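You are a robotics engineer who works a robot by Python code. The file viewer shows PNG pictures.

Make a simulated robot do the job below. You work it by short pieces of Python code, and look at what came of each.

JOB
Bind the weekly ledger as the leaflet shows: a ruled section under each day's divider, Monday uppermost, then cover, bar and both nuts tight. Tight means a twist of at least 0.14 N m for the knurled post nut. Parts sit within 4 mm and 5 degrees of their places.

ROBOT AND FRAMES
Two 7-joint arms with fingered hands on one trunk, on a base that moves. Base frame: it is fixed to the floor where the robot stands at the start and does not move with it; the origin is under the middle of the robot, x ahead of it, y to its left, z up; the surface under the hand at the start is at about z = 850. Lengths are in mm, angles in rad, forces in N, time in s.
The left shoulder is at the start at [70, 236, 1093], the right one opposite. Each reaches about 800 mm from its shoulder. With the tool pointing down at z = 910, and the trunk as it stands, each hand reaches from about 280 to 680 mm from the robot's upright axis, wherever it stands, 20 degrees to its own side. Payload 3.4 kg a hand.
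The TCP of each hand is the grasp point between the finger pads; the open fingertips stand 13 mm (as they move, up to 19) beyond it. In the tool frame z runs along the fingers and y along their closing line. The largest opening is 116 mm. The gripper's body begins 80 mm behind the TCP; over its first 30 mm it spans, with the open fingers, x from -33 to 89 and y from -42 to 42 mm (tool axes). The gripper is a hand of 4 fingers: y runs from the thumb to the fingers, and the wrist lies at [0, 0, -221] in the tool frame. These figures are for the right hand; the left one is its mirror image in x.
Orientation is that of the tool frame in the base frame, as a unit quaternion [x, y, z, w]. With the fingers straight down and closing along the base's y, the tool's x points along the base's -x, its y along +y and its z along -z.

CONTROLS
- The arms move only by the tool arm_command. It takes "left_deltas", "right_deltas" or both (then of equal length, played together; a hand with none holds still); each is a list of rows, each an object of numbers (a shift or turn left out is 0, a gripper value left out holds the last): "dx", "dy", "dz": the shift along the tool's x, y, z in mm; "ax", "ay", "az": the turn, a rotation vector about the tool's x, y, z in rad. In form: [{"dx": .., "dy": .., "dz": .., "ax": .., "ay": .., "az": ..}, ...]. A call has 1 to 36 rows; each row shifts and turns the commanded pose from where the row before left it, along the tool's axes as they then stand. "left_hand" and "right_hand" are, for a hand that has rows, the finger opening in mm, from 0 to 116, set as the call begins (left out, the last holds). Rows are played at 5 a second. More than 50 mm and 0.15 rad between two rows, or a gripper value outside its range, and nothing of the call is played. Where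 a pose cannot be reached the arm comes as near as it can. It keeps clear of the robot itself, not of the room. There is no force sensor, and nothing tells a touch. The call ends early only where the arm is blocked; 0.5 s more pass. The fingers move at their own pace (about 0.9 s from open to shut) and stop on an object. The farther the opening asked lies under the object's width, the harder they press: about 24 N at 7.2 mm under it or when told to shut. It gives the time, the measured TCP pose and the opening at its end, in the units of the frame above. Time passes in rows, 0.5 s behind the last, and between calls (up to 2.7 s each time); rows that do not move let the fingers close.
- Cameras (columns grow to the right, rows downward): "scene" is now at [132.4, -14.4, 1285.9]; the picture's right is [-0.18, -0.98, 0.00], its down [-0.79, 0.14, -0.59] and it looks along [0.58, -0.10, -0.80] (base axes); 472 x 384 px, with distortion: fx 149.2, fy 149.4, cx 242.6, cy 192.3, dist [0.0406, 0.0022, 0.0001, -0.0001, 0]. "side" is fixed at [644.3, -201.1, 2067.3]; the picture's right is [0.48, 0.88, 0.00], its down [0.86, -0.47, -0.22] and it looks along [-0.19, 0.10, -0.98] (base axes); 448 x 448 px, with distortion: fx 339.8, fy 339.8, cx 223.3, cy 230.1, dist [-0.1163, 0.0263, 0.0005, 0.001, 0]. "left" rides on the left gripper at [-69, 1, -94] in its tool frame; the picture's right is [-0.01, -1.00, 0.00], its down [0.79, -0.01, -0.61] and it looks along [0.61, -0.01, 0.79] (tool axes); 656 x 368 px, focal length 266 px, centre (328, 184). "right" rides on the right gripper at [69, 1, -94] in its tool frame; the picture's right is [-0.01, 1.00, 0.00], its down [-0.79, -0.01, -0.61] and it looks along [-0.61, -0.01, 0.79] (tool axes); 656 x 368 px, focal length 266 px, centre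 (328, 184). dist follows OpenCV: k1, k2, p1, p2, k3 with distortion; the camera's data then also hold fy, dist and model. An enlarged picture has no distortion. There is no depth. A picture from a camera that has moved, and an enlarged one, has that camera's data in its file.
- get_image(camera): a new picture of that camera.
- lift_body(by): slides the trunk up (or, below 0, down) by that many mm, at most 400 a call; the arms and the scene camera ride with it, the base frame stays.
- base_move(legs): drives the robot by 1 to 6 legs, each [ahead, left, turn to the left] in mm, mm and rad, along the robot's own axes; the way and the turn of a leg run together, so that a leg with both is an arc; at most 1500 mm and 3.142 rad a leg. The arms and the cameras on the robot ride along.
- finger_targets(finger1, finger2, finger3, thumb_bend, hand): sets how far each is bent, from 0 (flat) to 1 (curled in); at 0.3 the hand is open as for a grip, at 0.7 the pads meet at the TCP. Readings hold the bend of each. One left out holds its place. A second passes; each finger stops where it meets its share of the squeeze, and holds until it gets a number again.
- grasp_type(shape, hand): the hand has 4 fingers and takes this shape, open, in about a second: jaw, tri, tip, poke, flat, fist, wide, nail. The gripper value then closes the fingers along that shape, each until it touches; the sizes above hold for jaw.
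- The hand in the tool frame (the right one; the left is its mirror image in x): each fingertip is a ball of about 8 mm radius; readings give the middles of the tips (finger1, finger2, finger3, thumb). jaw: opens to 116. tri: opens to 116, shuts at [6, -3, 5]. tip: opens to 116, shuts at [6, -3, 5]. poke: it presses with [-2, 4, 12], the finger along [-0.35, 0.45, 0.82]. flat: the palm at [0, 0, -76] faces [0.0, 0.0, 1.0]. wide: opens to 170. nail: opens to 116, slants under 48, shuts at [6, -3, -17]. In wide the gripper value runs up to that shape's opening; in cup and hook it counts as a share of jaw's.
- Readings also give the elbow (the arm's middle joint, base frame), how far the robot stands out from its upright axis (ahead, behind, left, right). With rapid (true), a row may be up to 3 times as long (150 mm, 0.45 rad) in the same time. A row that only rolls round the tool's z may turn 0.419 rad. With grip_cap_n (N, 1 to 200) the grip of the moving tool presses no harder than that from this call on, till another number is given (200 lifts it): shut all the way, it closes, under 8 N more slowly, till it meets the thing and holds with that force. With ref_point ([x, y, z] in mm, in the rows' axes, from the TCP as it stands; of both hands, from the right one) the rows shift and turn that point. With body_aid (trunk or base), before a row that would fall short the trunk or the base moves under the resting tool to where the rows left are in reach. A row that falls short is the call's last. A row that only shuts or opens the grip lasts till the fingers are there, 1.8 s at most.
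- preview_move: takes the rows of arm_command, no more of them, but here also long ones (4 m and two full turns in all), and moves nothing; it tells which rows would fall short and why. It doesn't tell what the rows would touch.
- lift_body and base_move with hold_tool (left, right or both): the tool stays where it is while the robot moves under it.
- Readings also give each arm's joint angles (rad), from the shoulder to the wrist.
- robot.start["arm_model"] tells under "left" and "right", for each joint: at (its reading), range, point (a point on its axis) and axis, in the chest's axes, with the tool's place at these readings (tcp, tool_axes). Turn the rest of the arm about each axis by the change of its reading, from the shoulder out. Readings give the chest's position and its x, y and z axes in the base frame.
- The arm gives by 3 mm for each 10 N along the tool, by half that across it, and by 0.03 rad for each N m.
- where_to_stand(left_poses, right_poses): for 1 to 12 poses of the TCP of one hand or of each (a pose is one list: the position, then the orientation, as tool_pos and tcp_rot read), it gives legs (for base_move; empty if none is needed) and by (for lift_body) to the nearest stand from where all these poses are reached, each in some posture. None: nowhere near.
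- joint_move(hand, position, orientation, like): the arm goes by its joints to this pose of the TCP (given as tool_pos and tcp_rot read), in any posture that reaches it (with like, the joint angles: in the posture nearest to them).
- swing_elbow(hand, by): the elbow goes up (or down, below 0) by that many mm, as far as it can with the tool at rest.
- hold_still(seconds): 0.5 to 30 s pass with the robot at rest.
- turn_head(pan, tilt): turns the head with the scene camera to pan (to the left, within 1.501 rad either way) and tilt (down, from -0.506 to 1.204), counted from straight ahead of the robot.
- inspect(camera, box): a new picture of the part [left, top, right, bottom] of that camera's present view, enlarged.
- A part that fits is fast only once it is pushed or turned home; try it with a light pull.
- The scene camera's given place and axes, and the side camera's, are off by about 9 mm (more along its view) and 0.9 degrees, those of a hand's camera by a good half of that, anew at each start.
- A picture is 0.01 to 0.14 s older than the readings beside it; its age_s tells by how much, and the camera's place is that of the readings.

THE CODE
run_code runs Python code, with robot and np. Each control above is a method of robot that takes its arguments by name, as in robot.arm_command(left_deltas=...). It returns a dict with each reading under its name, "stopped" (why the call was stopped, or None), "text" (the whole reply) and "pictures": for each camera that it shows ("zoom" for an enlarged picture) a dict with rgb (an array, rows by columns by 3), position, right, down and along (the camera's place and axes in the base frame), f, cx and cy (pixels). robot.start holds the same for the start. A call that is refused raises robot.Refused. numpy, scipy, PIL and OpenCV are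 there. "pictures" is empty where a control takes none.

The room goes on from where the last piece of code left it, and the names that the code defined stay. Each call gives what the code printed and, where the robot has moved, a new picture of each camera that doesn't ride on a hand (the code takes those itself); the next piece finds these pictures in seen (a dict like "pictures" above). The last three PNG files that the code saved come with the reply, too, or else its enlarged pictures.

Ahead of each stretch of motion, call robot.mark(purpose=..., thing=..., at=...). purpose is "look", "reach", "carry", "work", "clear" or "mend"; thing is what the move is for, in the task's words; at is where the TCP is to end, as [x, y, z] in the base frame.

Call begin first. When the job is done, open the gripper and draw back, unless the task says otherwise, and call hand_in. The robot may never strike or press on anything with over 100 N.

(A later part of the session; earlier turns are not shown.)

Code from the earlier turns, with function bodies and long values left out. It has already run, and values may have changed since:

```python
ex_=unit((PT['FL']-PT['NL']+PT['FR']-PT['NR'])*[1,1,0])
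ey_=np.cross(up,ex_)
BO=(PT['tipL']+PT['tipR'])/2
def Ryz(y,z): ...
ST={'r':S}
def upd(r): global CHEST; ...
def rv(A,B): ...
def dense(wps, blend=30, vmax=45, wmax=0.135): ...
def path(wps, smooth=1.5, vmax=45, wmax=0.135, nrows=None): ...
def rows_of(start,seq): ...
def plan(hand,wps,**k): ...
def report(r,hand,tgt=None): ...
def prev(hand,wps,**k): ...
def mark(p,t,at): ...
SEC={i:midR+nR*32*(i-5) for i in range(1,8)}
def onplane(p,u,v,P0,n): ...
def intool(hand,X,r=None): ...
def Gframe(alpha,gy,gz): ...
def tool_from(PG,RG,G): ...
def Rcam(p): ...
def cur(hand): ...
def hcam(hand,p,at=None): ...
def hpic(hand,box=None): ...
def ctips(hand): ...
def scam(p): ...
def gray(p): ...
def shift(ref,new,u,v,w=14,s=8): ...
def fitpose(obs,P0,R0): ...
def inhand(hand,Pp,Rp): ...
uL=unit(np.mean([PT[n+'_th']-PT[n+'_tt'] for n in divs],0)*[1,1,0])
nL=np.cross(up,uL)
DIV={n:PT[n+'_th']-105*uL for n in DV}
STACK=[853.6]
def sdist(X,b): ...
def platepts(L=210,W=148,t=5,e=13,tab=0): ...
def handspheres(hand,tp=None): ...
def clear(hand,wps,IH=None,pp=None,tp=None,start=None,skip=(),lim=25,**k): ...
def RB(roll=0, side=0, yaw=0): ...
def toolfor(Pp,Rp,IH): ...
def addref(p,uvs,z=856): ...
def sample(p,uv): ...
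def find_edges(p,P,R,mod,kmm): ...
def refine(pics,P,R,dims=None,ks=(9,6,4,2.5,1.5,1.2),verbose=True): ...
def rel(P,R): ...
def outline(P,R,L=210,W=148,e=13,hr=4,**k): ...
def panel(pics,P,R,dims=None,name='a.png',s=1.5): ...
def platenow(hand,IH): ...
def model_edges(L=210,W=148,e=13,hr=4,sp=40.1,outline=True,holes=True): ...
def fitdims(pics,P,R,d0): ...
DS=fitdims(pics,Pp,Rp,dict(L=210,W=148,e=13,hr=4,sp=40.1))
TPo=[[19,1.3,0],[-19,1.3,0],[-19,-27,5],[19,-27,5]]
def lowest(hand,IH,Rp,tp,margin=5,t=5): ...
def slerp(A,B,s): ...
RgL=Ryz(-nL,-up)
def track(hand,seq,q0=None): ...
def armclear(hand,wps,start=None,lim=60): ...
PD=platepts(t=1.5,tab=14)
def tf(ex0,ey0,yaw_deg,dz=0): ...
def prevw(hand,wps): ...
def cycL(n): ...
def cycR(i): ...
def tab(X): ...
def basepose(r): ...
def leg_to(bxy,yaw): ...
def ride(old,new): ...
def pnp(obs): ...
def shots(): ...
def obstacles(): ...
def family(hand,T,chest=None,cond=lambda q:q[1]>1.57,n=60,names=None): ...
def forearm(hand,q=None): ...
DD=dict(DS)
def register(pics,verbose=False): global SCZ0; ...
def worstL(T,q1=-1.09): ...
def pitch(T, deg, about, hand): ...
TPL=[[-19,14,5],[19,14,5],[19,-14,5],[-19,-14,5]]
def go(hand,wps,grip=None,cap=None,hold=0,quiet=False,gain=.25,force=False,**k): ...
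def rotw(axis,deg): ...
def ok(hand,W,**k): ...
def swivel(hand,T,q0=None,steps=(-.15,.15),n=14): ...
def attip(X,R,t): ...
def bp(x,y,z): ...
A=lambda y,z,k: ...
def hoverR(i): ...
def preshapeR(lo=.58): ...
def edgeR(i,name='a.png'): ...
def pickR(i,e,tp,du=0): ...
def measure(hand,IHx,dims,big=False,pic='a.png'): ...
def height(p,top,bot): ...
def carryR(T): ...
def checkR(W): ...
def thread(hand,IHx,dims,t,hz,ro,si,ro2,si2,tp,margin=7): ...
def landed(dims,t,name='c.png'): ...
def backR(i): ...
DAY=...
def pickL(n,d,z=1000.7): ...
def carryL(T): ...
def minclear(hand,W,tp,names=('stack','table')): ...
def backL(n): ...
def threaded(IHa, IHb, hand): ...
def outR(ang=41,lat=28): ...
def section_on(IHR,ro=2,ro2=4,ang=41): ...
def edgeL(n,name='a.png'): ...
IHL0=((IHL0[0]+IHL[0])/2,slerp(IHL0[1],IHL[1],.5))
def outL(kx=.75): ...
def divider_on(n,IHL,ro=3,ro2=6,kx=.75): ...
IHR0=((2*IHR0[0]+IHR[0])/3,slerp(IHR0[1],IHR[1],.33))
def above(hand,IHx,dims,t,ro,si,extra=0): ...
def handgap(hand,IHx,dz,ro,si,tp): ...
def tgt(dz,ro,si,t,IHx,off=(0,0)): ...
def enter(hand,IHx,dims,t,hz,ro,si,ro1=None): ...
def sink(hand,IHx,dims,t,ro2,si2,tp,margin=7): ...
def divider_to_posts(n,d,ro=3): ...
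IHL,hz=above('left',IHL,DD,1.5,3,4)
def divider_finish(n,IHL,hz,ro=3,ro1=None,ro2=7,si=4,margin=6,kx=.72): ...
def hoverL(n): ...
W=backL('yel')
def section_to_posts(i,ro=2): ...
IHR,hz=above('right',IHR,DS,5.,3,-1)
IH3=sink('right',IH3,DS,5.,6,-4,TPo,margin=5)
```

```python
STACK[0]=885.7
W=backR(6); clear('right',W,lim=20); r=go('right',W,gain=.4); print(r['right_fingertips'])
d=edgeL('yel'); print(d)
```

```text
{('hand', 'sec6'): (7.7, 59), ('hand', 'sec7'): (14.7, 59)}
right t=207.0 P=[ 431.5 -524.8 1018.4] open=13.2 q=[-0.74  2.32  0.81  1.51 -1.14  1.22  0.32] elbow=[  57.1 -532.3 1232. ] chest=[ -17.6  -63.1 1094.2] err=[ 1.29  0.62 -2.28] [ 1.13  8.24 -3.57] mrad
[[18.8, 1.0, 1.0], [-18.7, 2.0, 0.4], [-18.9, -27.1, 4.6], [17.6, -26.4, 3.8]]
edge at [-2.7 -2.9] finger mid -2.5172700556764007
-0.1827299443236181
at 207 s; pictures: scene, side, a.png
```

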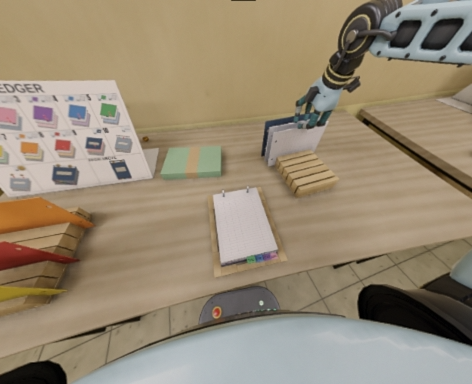

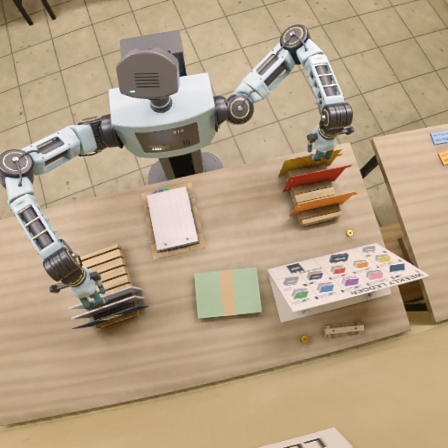

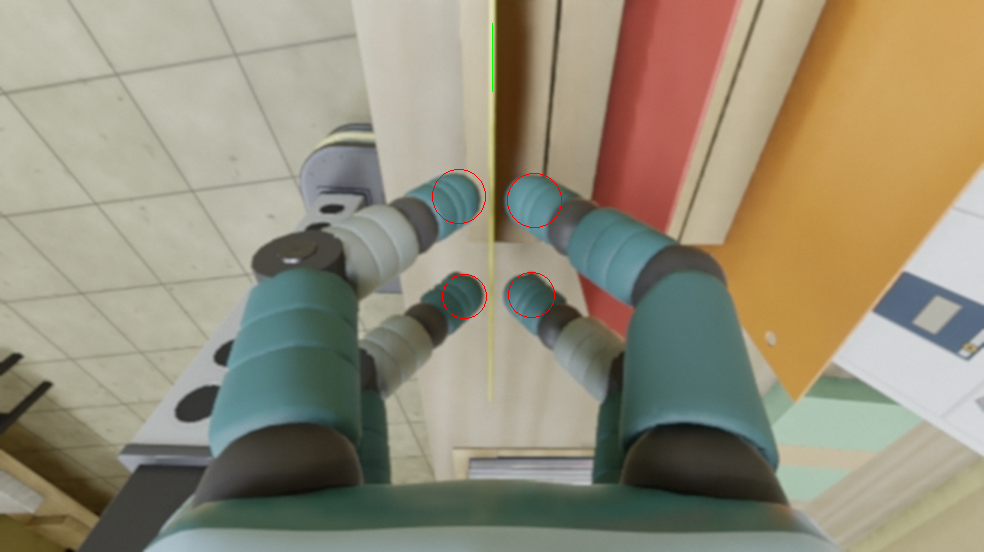

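```python
def carry_ok(hand,W,IHx,pp,lim=12):
    seq=path([W[1][:2]]+list(W[2:]),nrows=60); B=obstacles(); B['rackL']=(B['rackL'][0]-[0,0,5],B['rackL'][1],B['rackL'][2]-[0,0,5]); B['rackR']=(B['rackR'][0]-[0,0,5],B['rackR'][1],B['rackR'][2]-[0,0,5])
    res={b:round(float(min(sdist((pp@IHx[1].T+IHx[0])@R.T+P,B[b]).min() for P,R in seq)),1) for b in B}
    print({k:v for k,v in res.items() if v<35}); assert min(res.values())>lim
def divider_to_posts(n,d,ro=3):
    pickL(n,d)
    mark('carry',DAY[n],toolfor(BO+[0,0,-14],RB(8,8),IHL0)[0])
    W=carryL(toolfor(BO+[0,0,21],RB(ro,6),IHL0)); carry_ok('left',W,IHL0,PD)
    go('left',W,wmax=.12); print(forearm('left'))
    r=upd(robot.swing_elbow(hand='left',by=55)); print(r['left_joint angles'],forearm('left'))
    return measure('left',IHL0,DD,big=True,pic='a.png')
IHL=divider_to_posts('yel',-.2,ro=4)
IHL,hz=above('left',IHL,DD,1.5,4,4); print(forearm('left'),ST['r']['left_joint angles'])
TPLc=[[-19,6,4],[19,6,4],[19,-6,4],[-19,-6,4]]
print(handgap('left',IHL,-5,4,4,TPLc),[(ro,lowest('left',IHL,RB(ro,8),TPL,margin=5,t=1.5)) for ro in (6,8,10)])
```

```text
left t=208.3 P=[ 350.3  317.4 1000.4] open=7.8 q=[ 1.07  2.33 -0.87  2.19 -1.11  1.62  0.04] elbow=[  52.2  389.3 1191.5] chest=[ -17.7  -63.1 1094.2] err=[-0.84 -1.05 -0.3 ] [-3.19 -2.41  4.54] mrad
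[[-19.0, 6.4, 4.3], [18.6, 6.5, 4.0], [18.3, -5.2, 3.0], [-17.9, -5.2, 2.6]]
{'rackL': 25.6, 'post-1': 15.0, 'post1': 23.3, 'chest': 13.4}
left t=215.4 P=[ 299.6 -148.1  951. ] open=0.0 q=[-1.11  2.07  0.56  2.35  0.76  0.57  0.5 ] elbow=[ 328.   316.7 1135.3] chest=[ -17.8  -63.8 1093.6] err=[-1.8  -0.53 -0.51] [ 0.88 -2.91 -1.98] mrad
{'red': 10}
[-0.906, 2.318, 0.314, 2.346, 1.093, 0.775, 0.258] {'red': 35}
fit n=419 med=0.14 inl=0.95
holes vs post tips: R [-0.55  0.79 14.66] L [-0.22  0.22 24.22] yaw,roll,side [0.18 3.5  6.87]
fit n=419 med=0.14 inl=0.95
holes vs post tips: R [-0.51 -0.16  2.35] L [-0.03 -0.38  8.28] yaw,roll,side [-0.04  4.16  4.27]
{'red': 19, 'table': 52} [-1.033, 2.323, 0.351, 2.293, 1.084, 0.829, 0.209]
6.458659993862447 [(6, (np.float64(-10.5), 'stack')), (8, (np.float64(-13.5), 'stack')), (10, (np.float64(-16.0), 'stack'))]
at 217 s; pictures: scene, side, a.png
```

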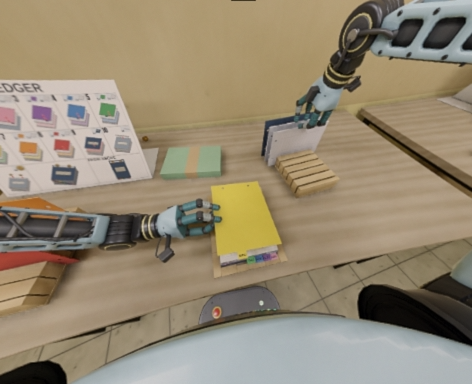

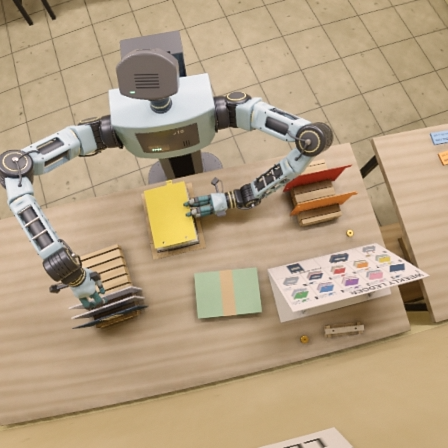

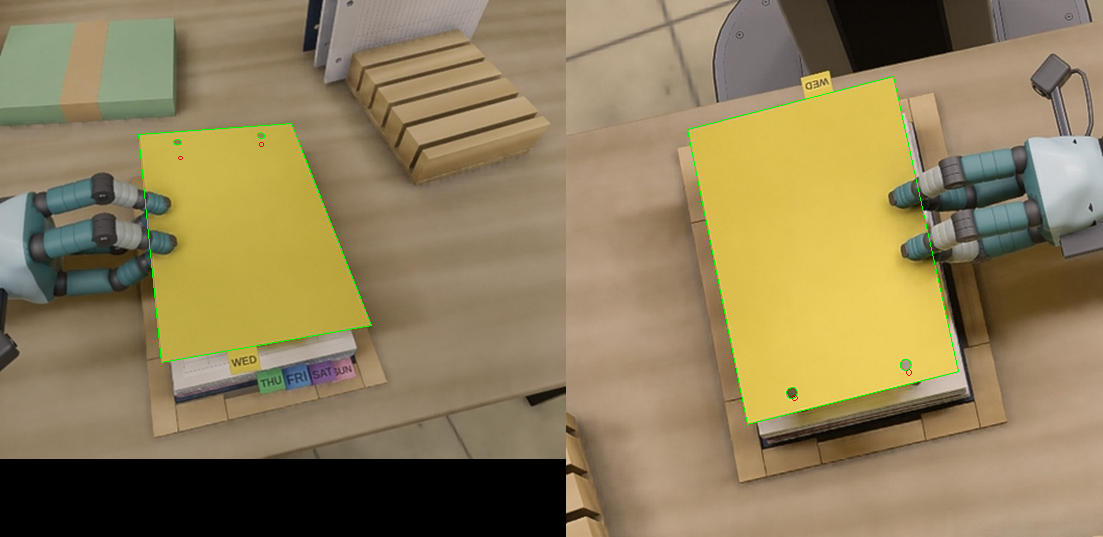

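```python
Pp,Rp=divider_finish('yel',IHL,hz,ro=4,ro2=8,margin=5)
```

```text
fit n=419 med=0.19 inl=0.87
holes vs post tips: R [ 0.89  0.55 -5.74] L [ 1.19  0.37 -0.35] yaw,roll,side [0.03 3.62 3.87]
moved in hand 2.1 mm 0.4 deg
lowest -12.0 stack
{'red': 27, 'table': 57}
fit n=420 med=0.19 inl=0.79
holes vs post tips: R [ -0.28   0.54 -16.39] L [ 0.42 -0.1  -6.26] yaw,roll,side [0.5  7.87 7.34]
moved in hand 0.7 mm 0.9 deg
drop 0 [21, 41, 46, 40]
fit n=417 med=0.26 inl=0.75
holes vs post tips: R [  0.1    0.2  -31.02] L [ -0.27   0.2  -31.08] yaw,roll,side [ 0.26 -0.14 -0.05]
centre offset [-0.09 -0.22] top z 887.4024987405039 886.9368619553467
at 223 s; pictures: scene, side, b.png, c.png
```

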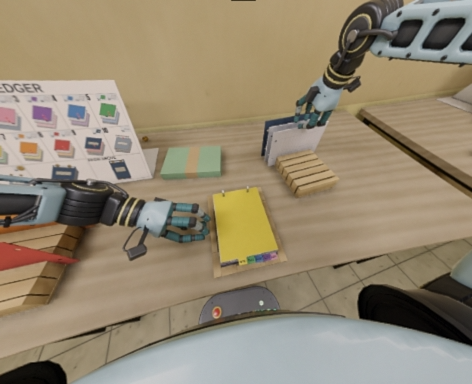

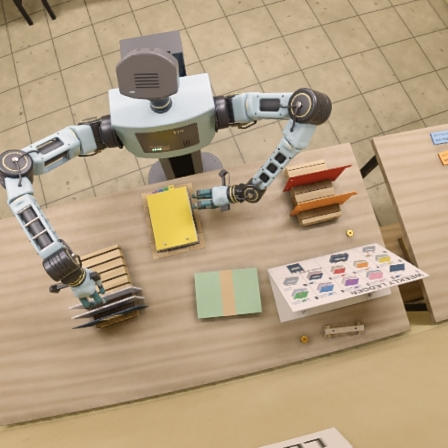

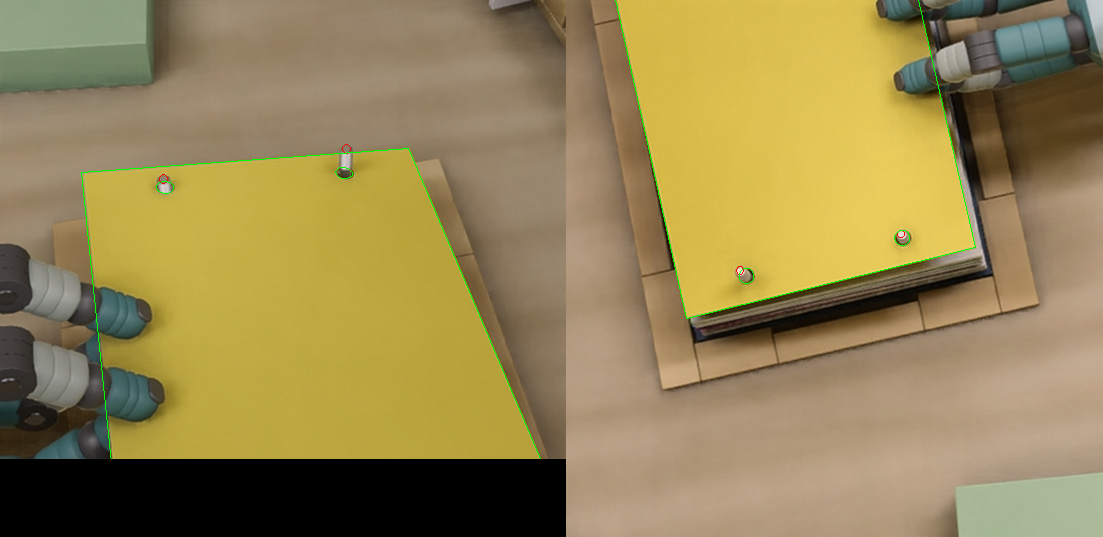

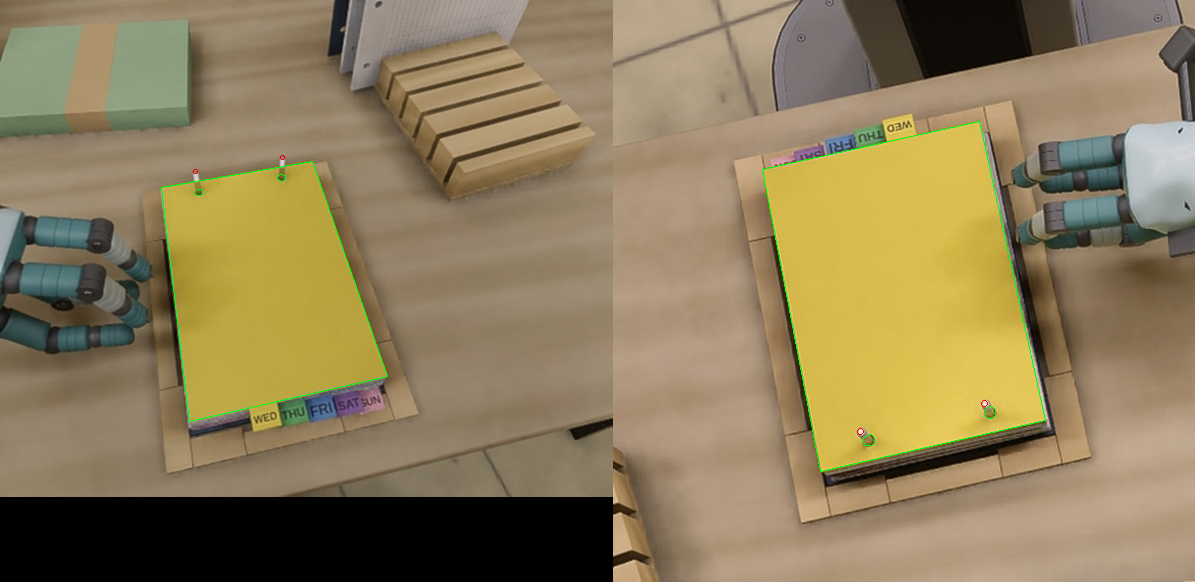

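```python
STACK[0]=887.2
W=backL('org'); clear('left',W,lim=25); armclear('left',W,lim=25); r=go('left',W,grip=7,gain=.4)
IHR=section_to_posts(6,ro=3); print(IHR)
TPc=[[19,0,-2],[-19,0,-2],[-19,-16,7],[19,-14,7]]
print([(ro,round(handgap('right',IHR,-2.7,ro,-1,TPc),1),lowest('right',IHR,RB(ro,-4),TPo,margin=5)[0]) for ro in (3,5,7,9,11)])
```

```text
{('hand', 'org'): (12.9, 59)}
forearm {} end q [ 0.07  2.18 -0.1   1.64 -0.96  1.52  0.04] elbow [ 209.    347.78 1249.33]
left t=227.1 P=[ 505.   274.9 1028.7] open=7.5 q=[ 0.09  2.01  0.03  1.64 -1.12  1.66  0.12] elbow=[ 214.6  368.8 1213.3] chest=[ -17.4  -63.3 1093.3] err=[ 0.31  1.25 -0.14] [-1.6  -1.2   1.74] mrad
far face at [3.  2.4] tips [-10.74 -11.82  17.11  16.15] [1018.5  1018.75 1023.96 1024.5 ]
right t=228.2 P=[ 429.5 -526.7  987.6] open=13.2 q=[-0.76  2.3   0.77  1.56 -1.17  1.15  0.35] elbow=[  54.6 -539.2 1221.8] chest=[ -17.4  -63.4 1093.3] err=[ 0.15 -1.74 -1.04] [ 0.68  4.94 -2.14] mrad
[0.75, 0.75, 0.65, 0.69] [[18.7, 0.8, -1.6], [-18.7, -0.7, -1.9], [-18.0, -15.2, 6.0], [19.1, -14.3, 6.6]] 1.8
{('plate', 'sec7'): (24.1, 0), ('plate', 'rackR'): (11.1, 18), ('plate', 'post-1'): (23.6, 59), ('plate', 'post1'): (22.2, 59)}
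right t=234.5 P=[ 268.1 -267.8  959.5] open=0.9 q=[-0.76  1.74  0.54  2.28 -0.35  0.8   1.58] elbow=[ -53.  -580.8 1115.9] chest=[ -17.9  -63.3 1093.4] err=[-0.28 -0.42  0.31] [-0.82  2.55  1.06] mrad
{} [[19.3, 0.9, -0.6], [-18.6, -1.2, -2.1], [-19.3, -16.7, 7.0], [18.8, -12.2, 7.3]] [0.74, 0.76, 0.64, 0.7]
fit n=415 med=0.13 inl=0.97
holes vs post tips: R [ 0.53  0.07 27.46] L [ 1.1  -0.09 22.51] yaw,roll,side [-0.65  3.87 -3.56]
(array([-93.12,   4.44,  56.41]), array([[-1.  , -0.04, -0.08],
       [-0.09,  0.31,  0.94],
       [-0.01,  0.95, -0.32]]))
[(3, np.float64(8.3), np.float64(-2.5)), (5, np.float64(10.5), np.float64(-5.5)), (7, np.float64(12.7), np.float64(-8.0)), (9, np.float64(14.9), np.float64(-10.5)), (11, np.float64(17.2), np.float64(-13.0))]
at 235 s; pictures: scene, side, a.png
```

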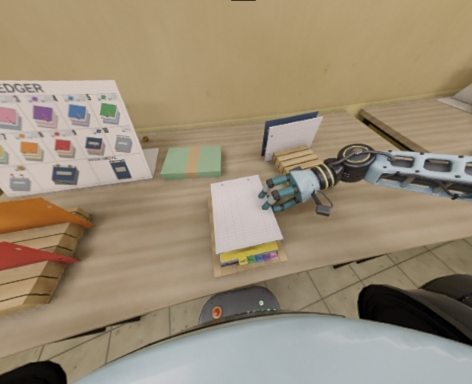

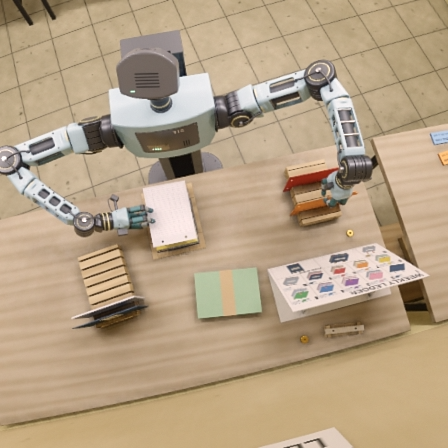

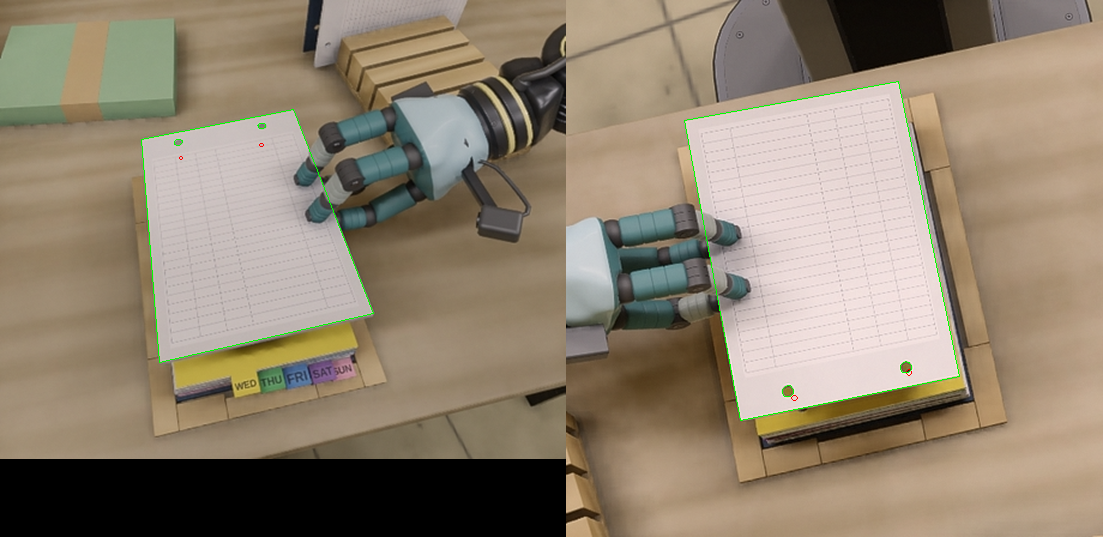

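```python
IHR,hz=above('right',IHR,DS,5.,4,-2,extra=.5)
IH3=enter('right',IHR,DS,5.,hz,4,-2)
IH3=sink('right',IH3,DS,5.,8,-4,TPo,margin=5)
outR(41); Pp,Rp=landed(DS,5.)
```

```text
fit n=419 med=0.15 inl=0.97
holes vs post tips: R [ 1.62  0.46 11.15] L [1.72 0.41 8.34] yaw,roll,side [-0.2   3.61 -2.02]
fit n=417 med=0.21 inl=0.84
holes vs post tips: R [ 0.06 -0.51 -2.44] L [ 0.08 -0.56 -5.27] yaw,roll,side [-0.17  4.15 -2.03]
moved in hand 0.8 mm 0.2 deg
lowest -9.5 stack
{}
fit n=412 med=0.17 inl=0.85
holes vs post tips: R [ 0.88  0.3  -7.52] L [  0.14   0.09 -13.23] yaw,roll,side [-0.05  8.11 -4.14]
moved in hand 0.9 mm 0.2 deg
fit n=423 med=0.18 inl=0.85
holes vs post tips: R [ -0.38   0.56 -26.08] L [ -0.84   0.56 -26.23] yaw,roll,side [ 0.33 -0.03 -0.1 ]
centre offset [-0.61  0.03] top z 892.29753039879 892.2114003107972
at 242 s; pictures: scene, side, b.png, c.png
```

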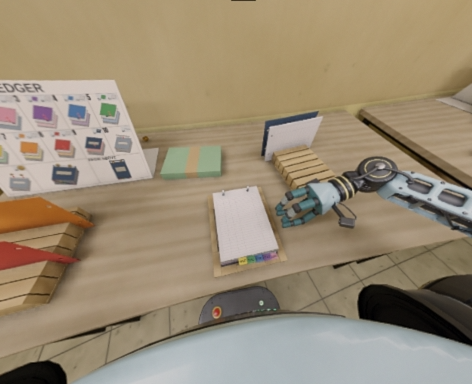

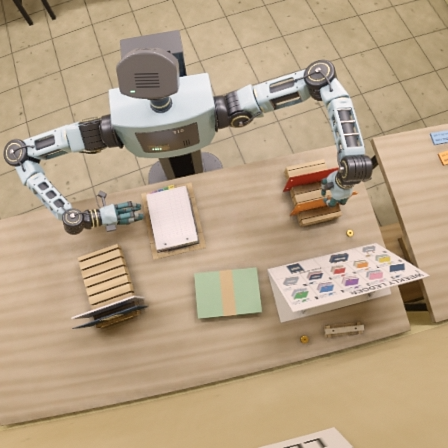

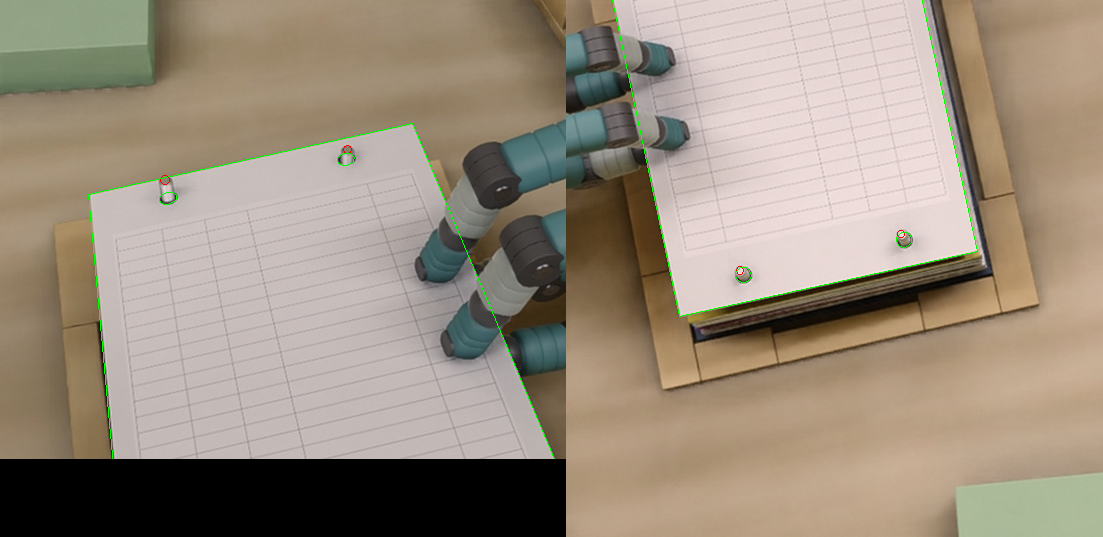

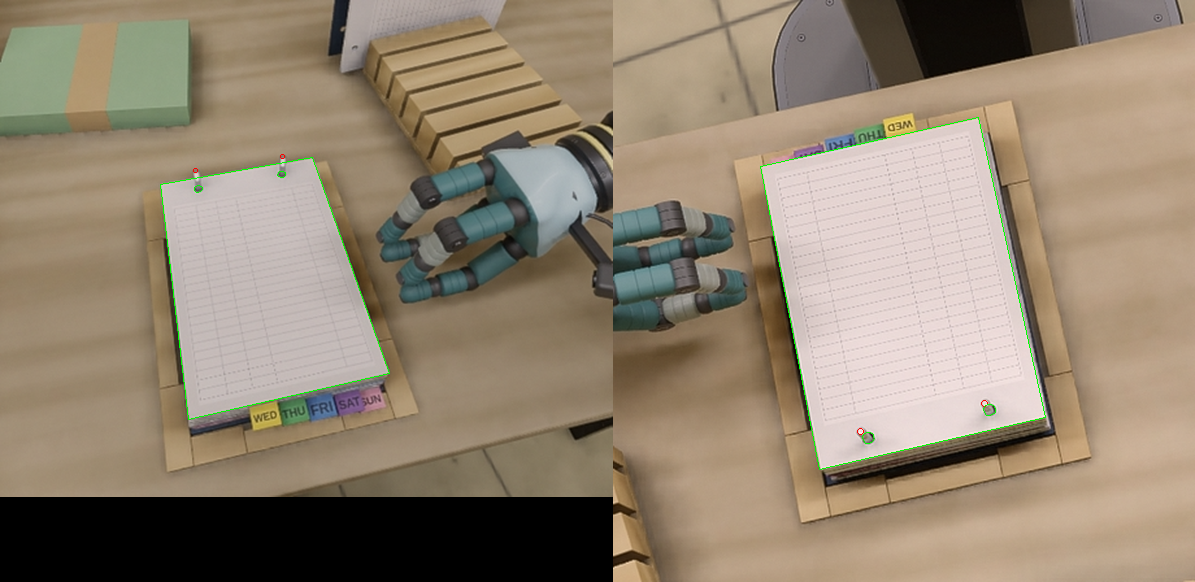

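```python
STACK[0]=892.3
W=backR(7); clear('right',W,lim=20); r=go('right',W,gain=.4); print(r['right_fingertips'])
d=edgeL('org'); print(d)
```

```text
{('hand', 'sec7'): (7.4, 59), ('hand', 'sec8'): (9.8, 59)}
right t=246.0 P=[ 462.7 -529.6 1021.2] open=13.4 q=[-0.82  2.42  0.83  1.35 -1.09  1.22  0.26] elbow=[  86.5 -520.5 1228.5] chest=[ -16.4  -62.8 1093.1] err=[0.88 0.83 0.52] [ 0.22 -0.32 -2.18] mrad
[[19.1, 0.7, 1.2], [-18.7, 2.1, 1.4], [-19.1, -26.0, 5.5], [18.4, -27.0, 4.9]]
edge at [-3.3 -3.3] finger mid -2.6080235271167536
-0.6919764728832631
at 246 s; pictures: scene, side, a.png
```

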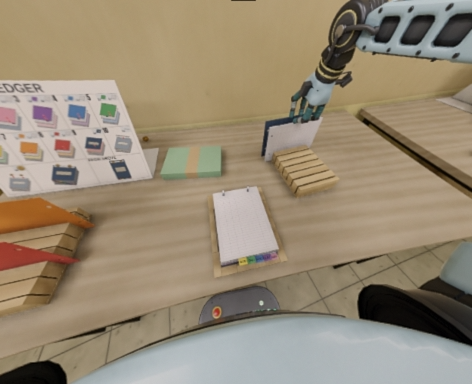

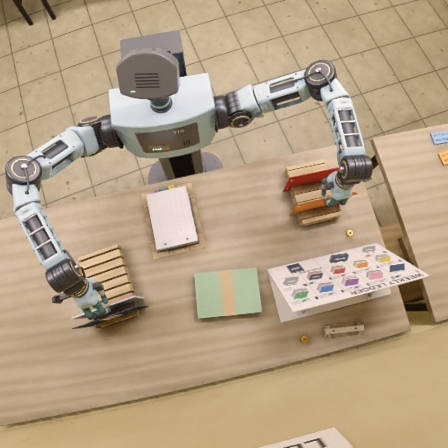

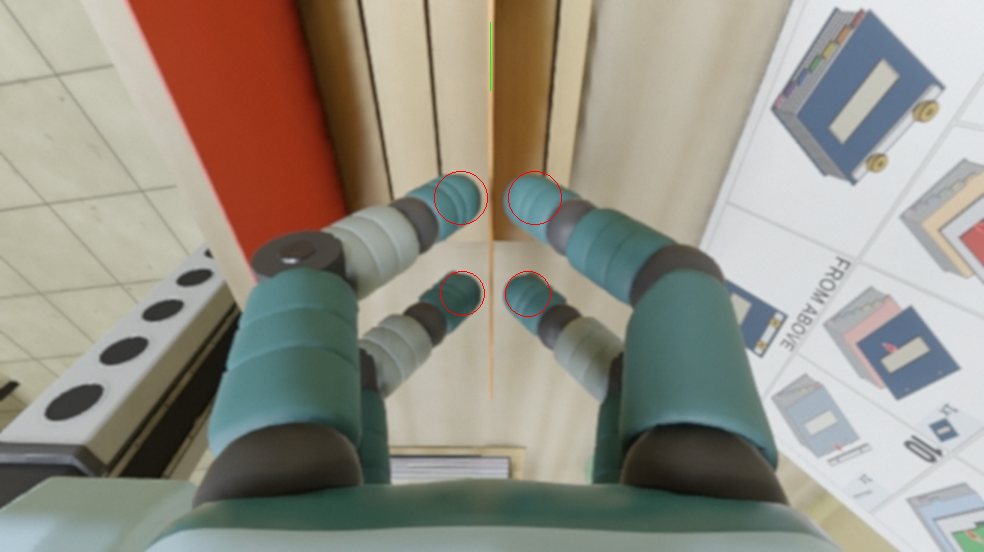

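```python
IHL0=((IHL0[0]+IHL[0])/2,slerp(IHL0[1],IHL[1],.5))
print([(ro,round(handgap('left',IHL0,-5,ro,4,TPLc),1),lowest('left',IHL0,RB(ro,6),TPL,margin=5,t=1.5)[0]) for ro in (4,6,8,10,12,14)])
IHL=divider_to_posts('org',-.6,ro=7)
IHL,hz=above('left',IHL,DD,1.5,7,4); print(forearm('left'),ST['r']['left_joint angles'])
```

```text
[(4, np.float64(2.0), np.float64(3.0)), (6, np.float64(3.3), np.float64(0.5)), (8, np.float64(5.0), np.float64(-2.5)), (10, np.float64(7.0), np.float64(-5.0)), (12, np.float64(9.1), np.float64(-7.5)), (14, np.float64(11.3), np.float64(-10.5))]
left t=247.3 P=[ 505.8  273.6 1001.2] open=7.5 q=[ 0.12  1.97 -0.04  1.7  -1.17  1.6   0.14] elbow=[ 214.4  373.2 1202.5] chest=[ -16.4  -62.7 1093.1] err=[ 1.56 -0.72  0.5 ] [-0.39 -2.8  -2.66] mrad
[[-19.4, 5.8, 4.7], [19.2, 6.1, 3.2], [19.5, -6.7, 2.9], [-17.8, -4.9, 3.2]]
{'rackL': 26.0, 'post-1': 14.9, 'post1': 23.2}
left t=254.5 P=[ 299.8 -147.4  957.1] open=0.0 q=[-1.18  2.02  0.66  2.34  0.66  0.55  0.65] elbow=[ 321.9  327.4 1124.3] chest=[ -18.   -62.6 1095.6] err=[-2.55  0.52 -0.22] [ 4.64  3.21 -5.17] mrad
{'red': 7}
[-0.927, 2.253, 0.361, 2.347, 1.021, 0.73, 0.38] {'red': 30}
fit n=419 med=0.14 inl=0.95
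holes vs post tips: R [-1.78 -0.51 13.8 ] L [-0.63 -1.08 23.22] yaw,roll,side [0.1  7.76 6.82]
fit n=420 med=0.17 inl=0.93
holes vs post tips: R [-0.04  0.67  4.61] L [0.55 0.51 9.74] yaw,roll,side [0.03 6.99 3.71]
{'red': 10, 'table': 53} [-1.061, 2.25, 0.398, 2.295, 1.012, 0.789, 0.298]
at 257 s; pictures: scene, side, a.png
```

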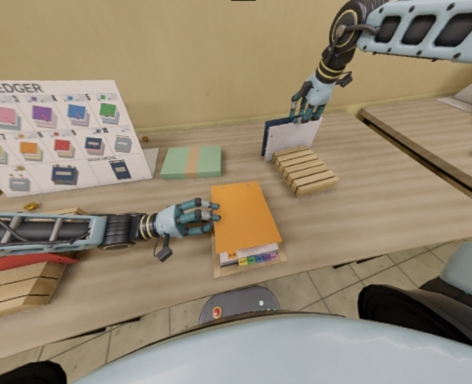

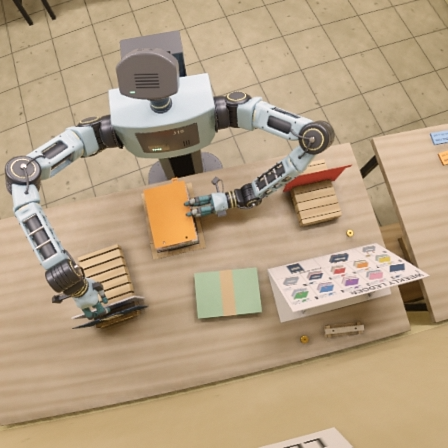

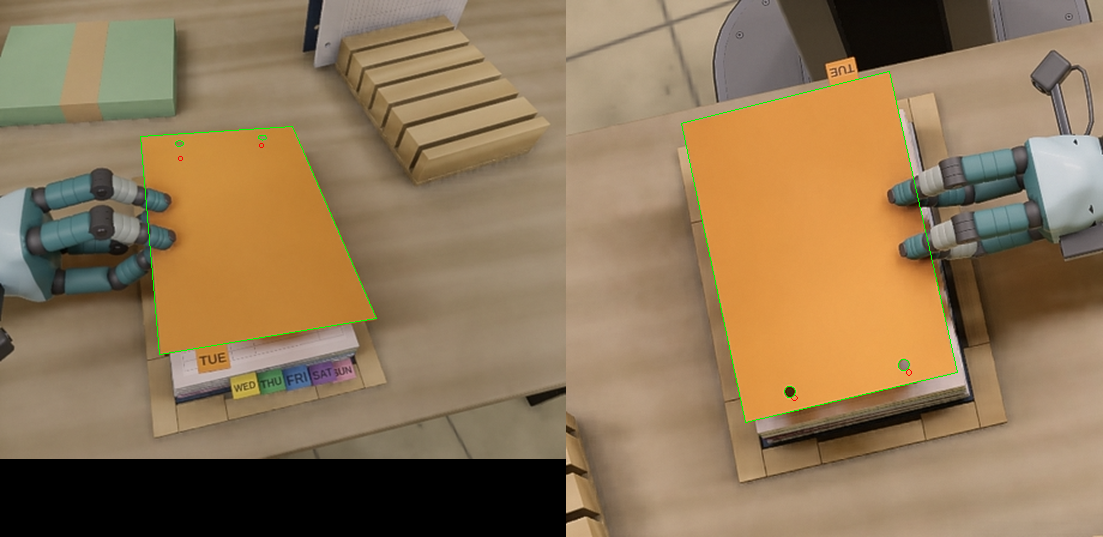

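```python
def divider_finish(n,IHL,hz,ro,ro1,ro2,si=4,si2=6,margin=5,kx=.72,dims=None,t=1.5):
    dims=dims or DD
    IH3=enter('left',IHL,dims,t,hz,ro,si,ro1)
    IH3=sink('left',IH3,dims,t,ro2,si2,TPL,margin=margin)
    W=outL(kx); mark('clear',DAY[n],W[-1][0]); go('left',W,grip=10.5+t,gain=.2,smooth=1,quiet=True)
    return landed(dims,t)
Pp,Rp=divider_finish('org',IHL,hz,7,9,13)
```

```text
fit n=419 med=0.21 inl=0.84
holes vs post tips: R [ 0.11  0.61 -7.6 ] L [ 0.96  0.39 -1.73] yaw,roll,side [0.04 8.74 4.26]
moved in hand 0.7 mm 0.4 deg
lowest -8.5 stack
{'red': 16, 'table': 56}
fit n=418 med=0.20 inl=0.82
holes vs post tips: R [ -0.32  -0.01 -12.52] L [ 1.01 -0.4  -4.76] yaw,roll,side [ 0.32 12.91  5.71]
moved in hand 0.3 mm 0.5 deg
drop 0 [20, 40, 45, 39]
fit n=411 med=0.20 inl=0.79
holes vs post tips: R [  1.08  -0.58 -24.51] L [  0.24  -0.59 -24.47] yaw,roll,side [ 0.6  -0.5   0.03]
centre offset [ 0.67 -1.55] top z 893.9601003265237 892.3056849707517
at 262 s; pictures: scene, side, b.png, c.png
```

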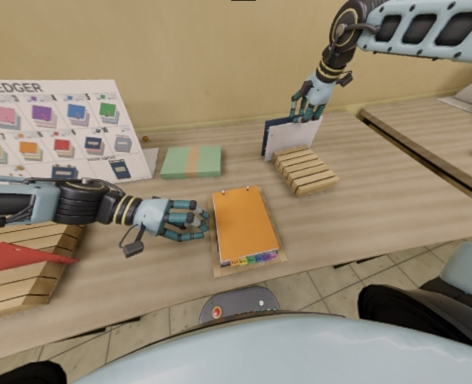

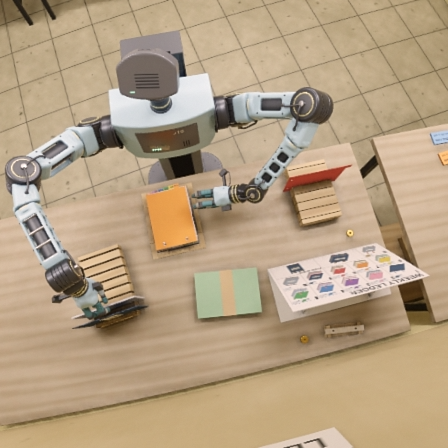

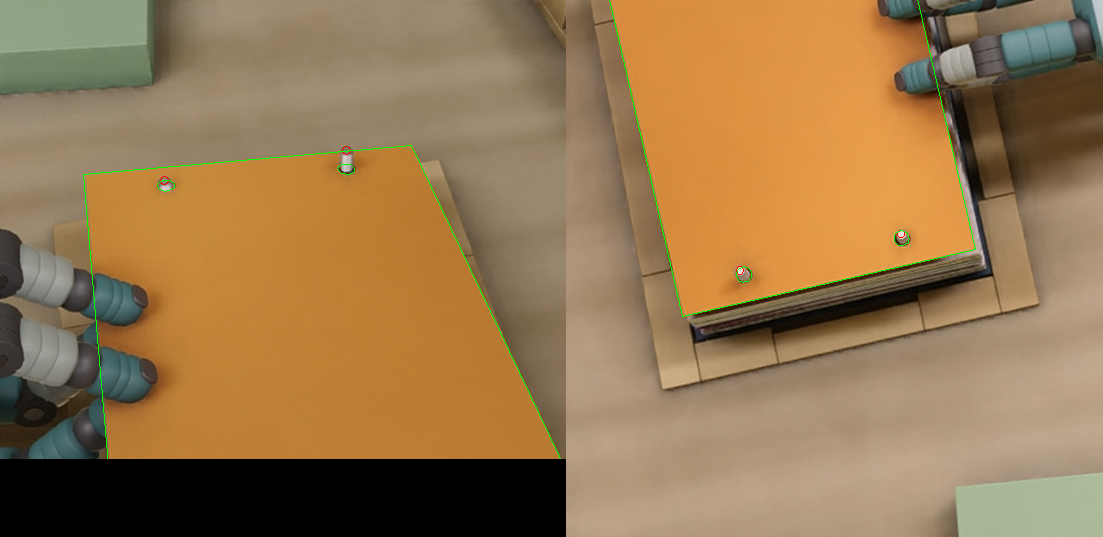

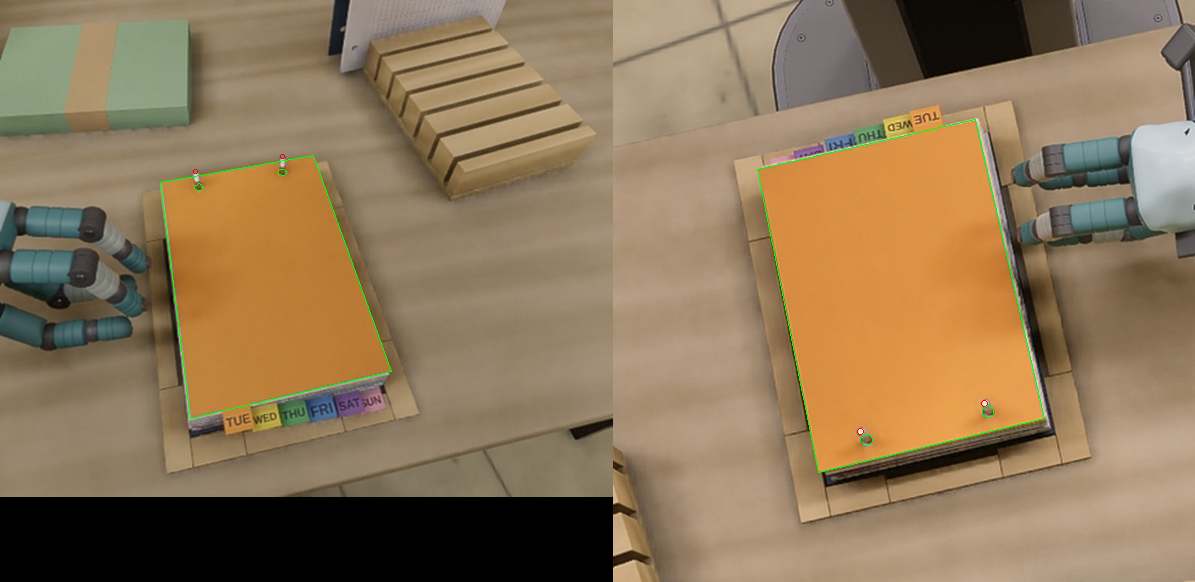

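```python
STACK[0]=893.8
OFFL=20
def hoverL(n): return (DIV[n]-1.2*nL-OFFL*uL+[0,0,22],RgL)
W=backL('red'); clear('left',W,lim=25); armclear('left',W,lim=25); r=go('left',W,grip=7,gain=.4)
IHR=section_to_posts(7,ro=5); print(IHR)
print([(ro,round(handgap('right',IHR,-3.4,ro,-2,TPc),1),lowest('right',IHR,RB(ro,-4),TPo,margin=4)[0]) for ro in (3,5,7,9,11,13)])
```

```text
{('hand', 'red'): (12.2, 59)}
forearm {} end q [ 0.65  2.24 -0.56  1.91 -1.02  1.58 -0.01] elbow [ 118.74  375.82 1233.4 ]
left t=265.9 P=[ 417.8  320.4 1026.9] open=7.4 q=[ 0.77  2.15 -0.59  1.91 -1.1   1.67  0.04] elbow=[ 120.2  391.5 1204.9] chest=[ -17.5  -62.9 1092.4] err=[-0.11  0.72 -1.87] [-6.81  2.38  1.74] mrad
far face at [3.5 2.7] tips [-10.55 -11.78  16.16  16.88] [1019.52 1018.89 1023.97 1024.86]
right t=267.1 P=[ 462.2 -530.2  988.7] open=13.4 q=[-0.85  2.4   0.8   1.4  -1.12  1.14  0.29] elbow=[  88.1 -523.9 1220.4] chest=[ -17.6  -63.  1092.4] err=[ 1.09 -0.27 -0.48] [ 2.09  1.05 -3.88] mrad
[0.75, 0.75, 0.65, 0.69] [[19.2, -0.3, -2.1], [-18.6, 0.5, -1.7], [-19.7, -15.1, 5.1], [18.2, -13.9, 6.6]] 1.7
{('plate', 'sec8'): (23.6, 0), ('plate', 'rackR'): (12.3, 20), ('plate', 'post-1'): (23.5, 59), ('plate', 'post1'): (22.1, 59)}
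right t=273.2 P=[ 268.1 -268.7  962.1] open=0.7 q=[-0.74  1.76  0.52  2.26 -0.31  0.81  1.59] elbow=[ -51.7 -578.9 1126. ] chest=[ -18.5  -62.8 1094. ] err=[-0.76 -1.19 -0.25] [-0.56  2.95  2.83] mrad
{} [[18.5, 0.5, -1.0], [-18.8, -2.7, -2.6], [-19.0, -17.1, 6.2], [18.6, -13.1, 7.2]] [0.75, 0.77, 0.63, 0.69]
fit n=417 med=0.16 inl=0.97
holes vs post tips: R [ 0.36 -1.43 26.62] L [ 1.62 -1.57 22.11] yaw,roll,side [-1.23  5.7  -3.25]
(array([-93.46,   3.54,  55.35]), array([[-1.  , -0.05, -0.08],
       [-0.09,  0.32,  0.94],
       [-0.02,  0.95, -0.32]]))
[(3, np.float64(4.0), np.float64(1.5)), (5, np.float64(6.4), np.float64(-1.0)), (7, np.float64(8.5), np.float64(-3.5)), (9, np.float64(10.6), np.float64(-6.0)), (11, np.float64(12.8), np.float64(-8.0)), (13, np.float64(15.1), np.float64(-10.5))]
at 273 s; pictures: scene, side, a.png
```

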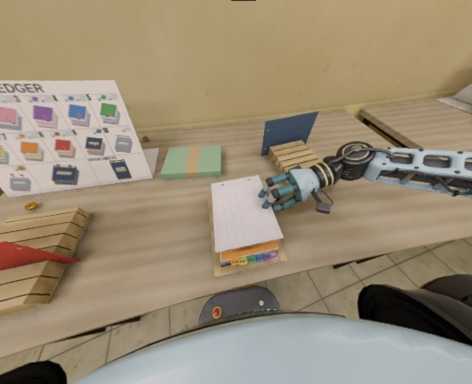

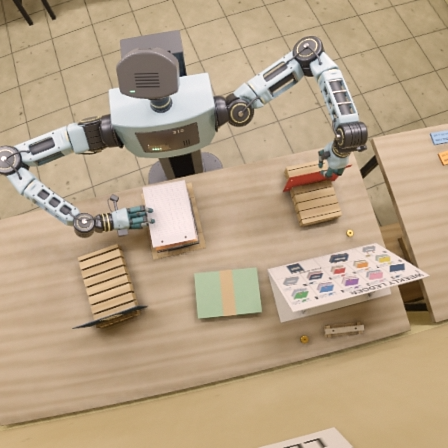

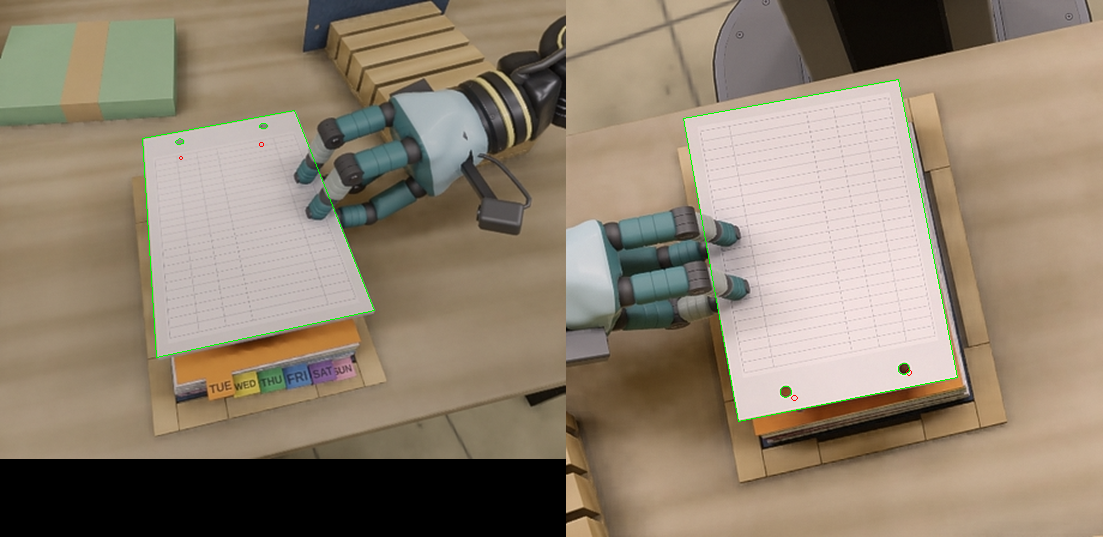

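```python
TPo2=[[19,7,4],[-19,7,4],[-19,-21.5,5],[19,-21.5,5]]
IHR,hz=above('right',IHR,DS,5.,5,-2,extra=.5)
IH3=enter('right',IHR,DS,5.,hz,5,-2)
IH3=sink('right',IH3,DS,5.,9,-4,TPo2,margin=5)
P,R=cur('right'); lat=28; bx=lat/np.tan(np.radians(41))
W=[(P-bx*ex_-lat*ey_,R,.28),(P-(bx+3)*ex_-(lat+15)*ey_+[0,0,4],R,.4)]
mark('clear','ruled section',W[-1][0])
r=upd(robot.finger_targets(finger1=0.70,finger2=0.70,finger3=.61,thumb_bend=.61,hand='right')); print(r['right_fingertips'])
go('right',W,gain=.2,smooth=1,quiet=True)
Pp,Rp=landed(DS,5.)
```

```text
fit n=416 med=0.16 inl=0.98
holes vs post tips: R [-0.52  0.02 10.12] L [-0.74 -0.03  7.22] yaw,roll,side [-0.03  5.02 -2.09]
fit n=415 med=0.21 inl=0.83
holes vs post tips: R [ 0.67  0.08 -1.72] L [ 0.48  0.03 -4.51] yaw,roll,side [-0.04  4.93 -2.  ]
moved in hand 0.5 mm 0.1 deg
lowest -9.0 stack
{}
fit n=416 med=0.22 inl=0.80
holes vs post tips: R [ 0.49  0.28 -5.98] L [ -0.27   0.1  -11.14] yaw,roll,side [-0.02  8.77 -3.74]
moved in hand 0.5 mm 0.4 deg
[[19.7, 8.7, 3.6], [-19.1, 7.8, 4.2], [-19.9, -20.8, 5.2], [18.7, -23.0, 5.5]]
fit n=424 med=0.19 inl=0.88
holes vs post tips: R [ -0.96   1.05 -19.53] L [  0.77   1.04 -19.64] yaw,roll,side [-1.24 -0.06 -0.08]
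centre offset [-0.08  3.04] top z 898.8642880744778 898.6557040684929
at 280 s; pictures: scene, side, b.png, c.png
```

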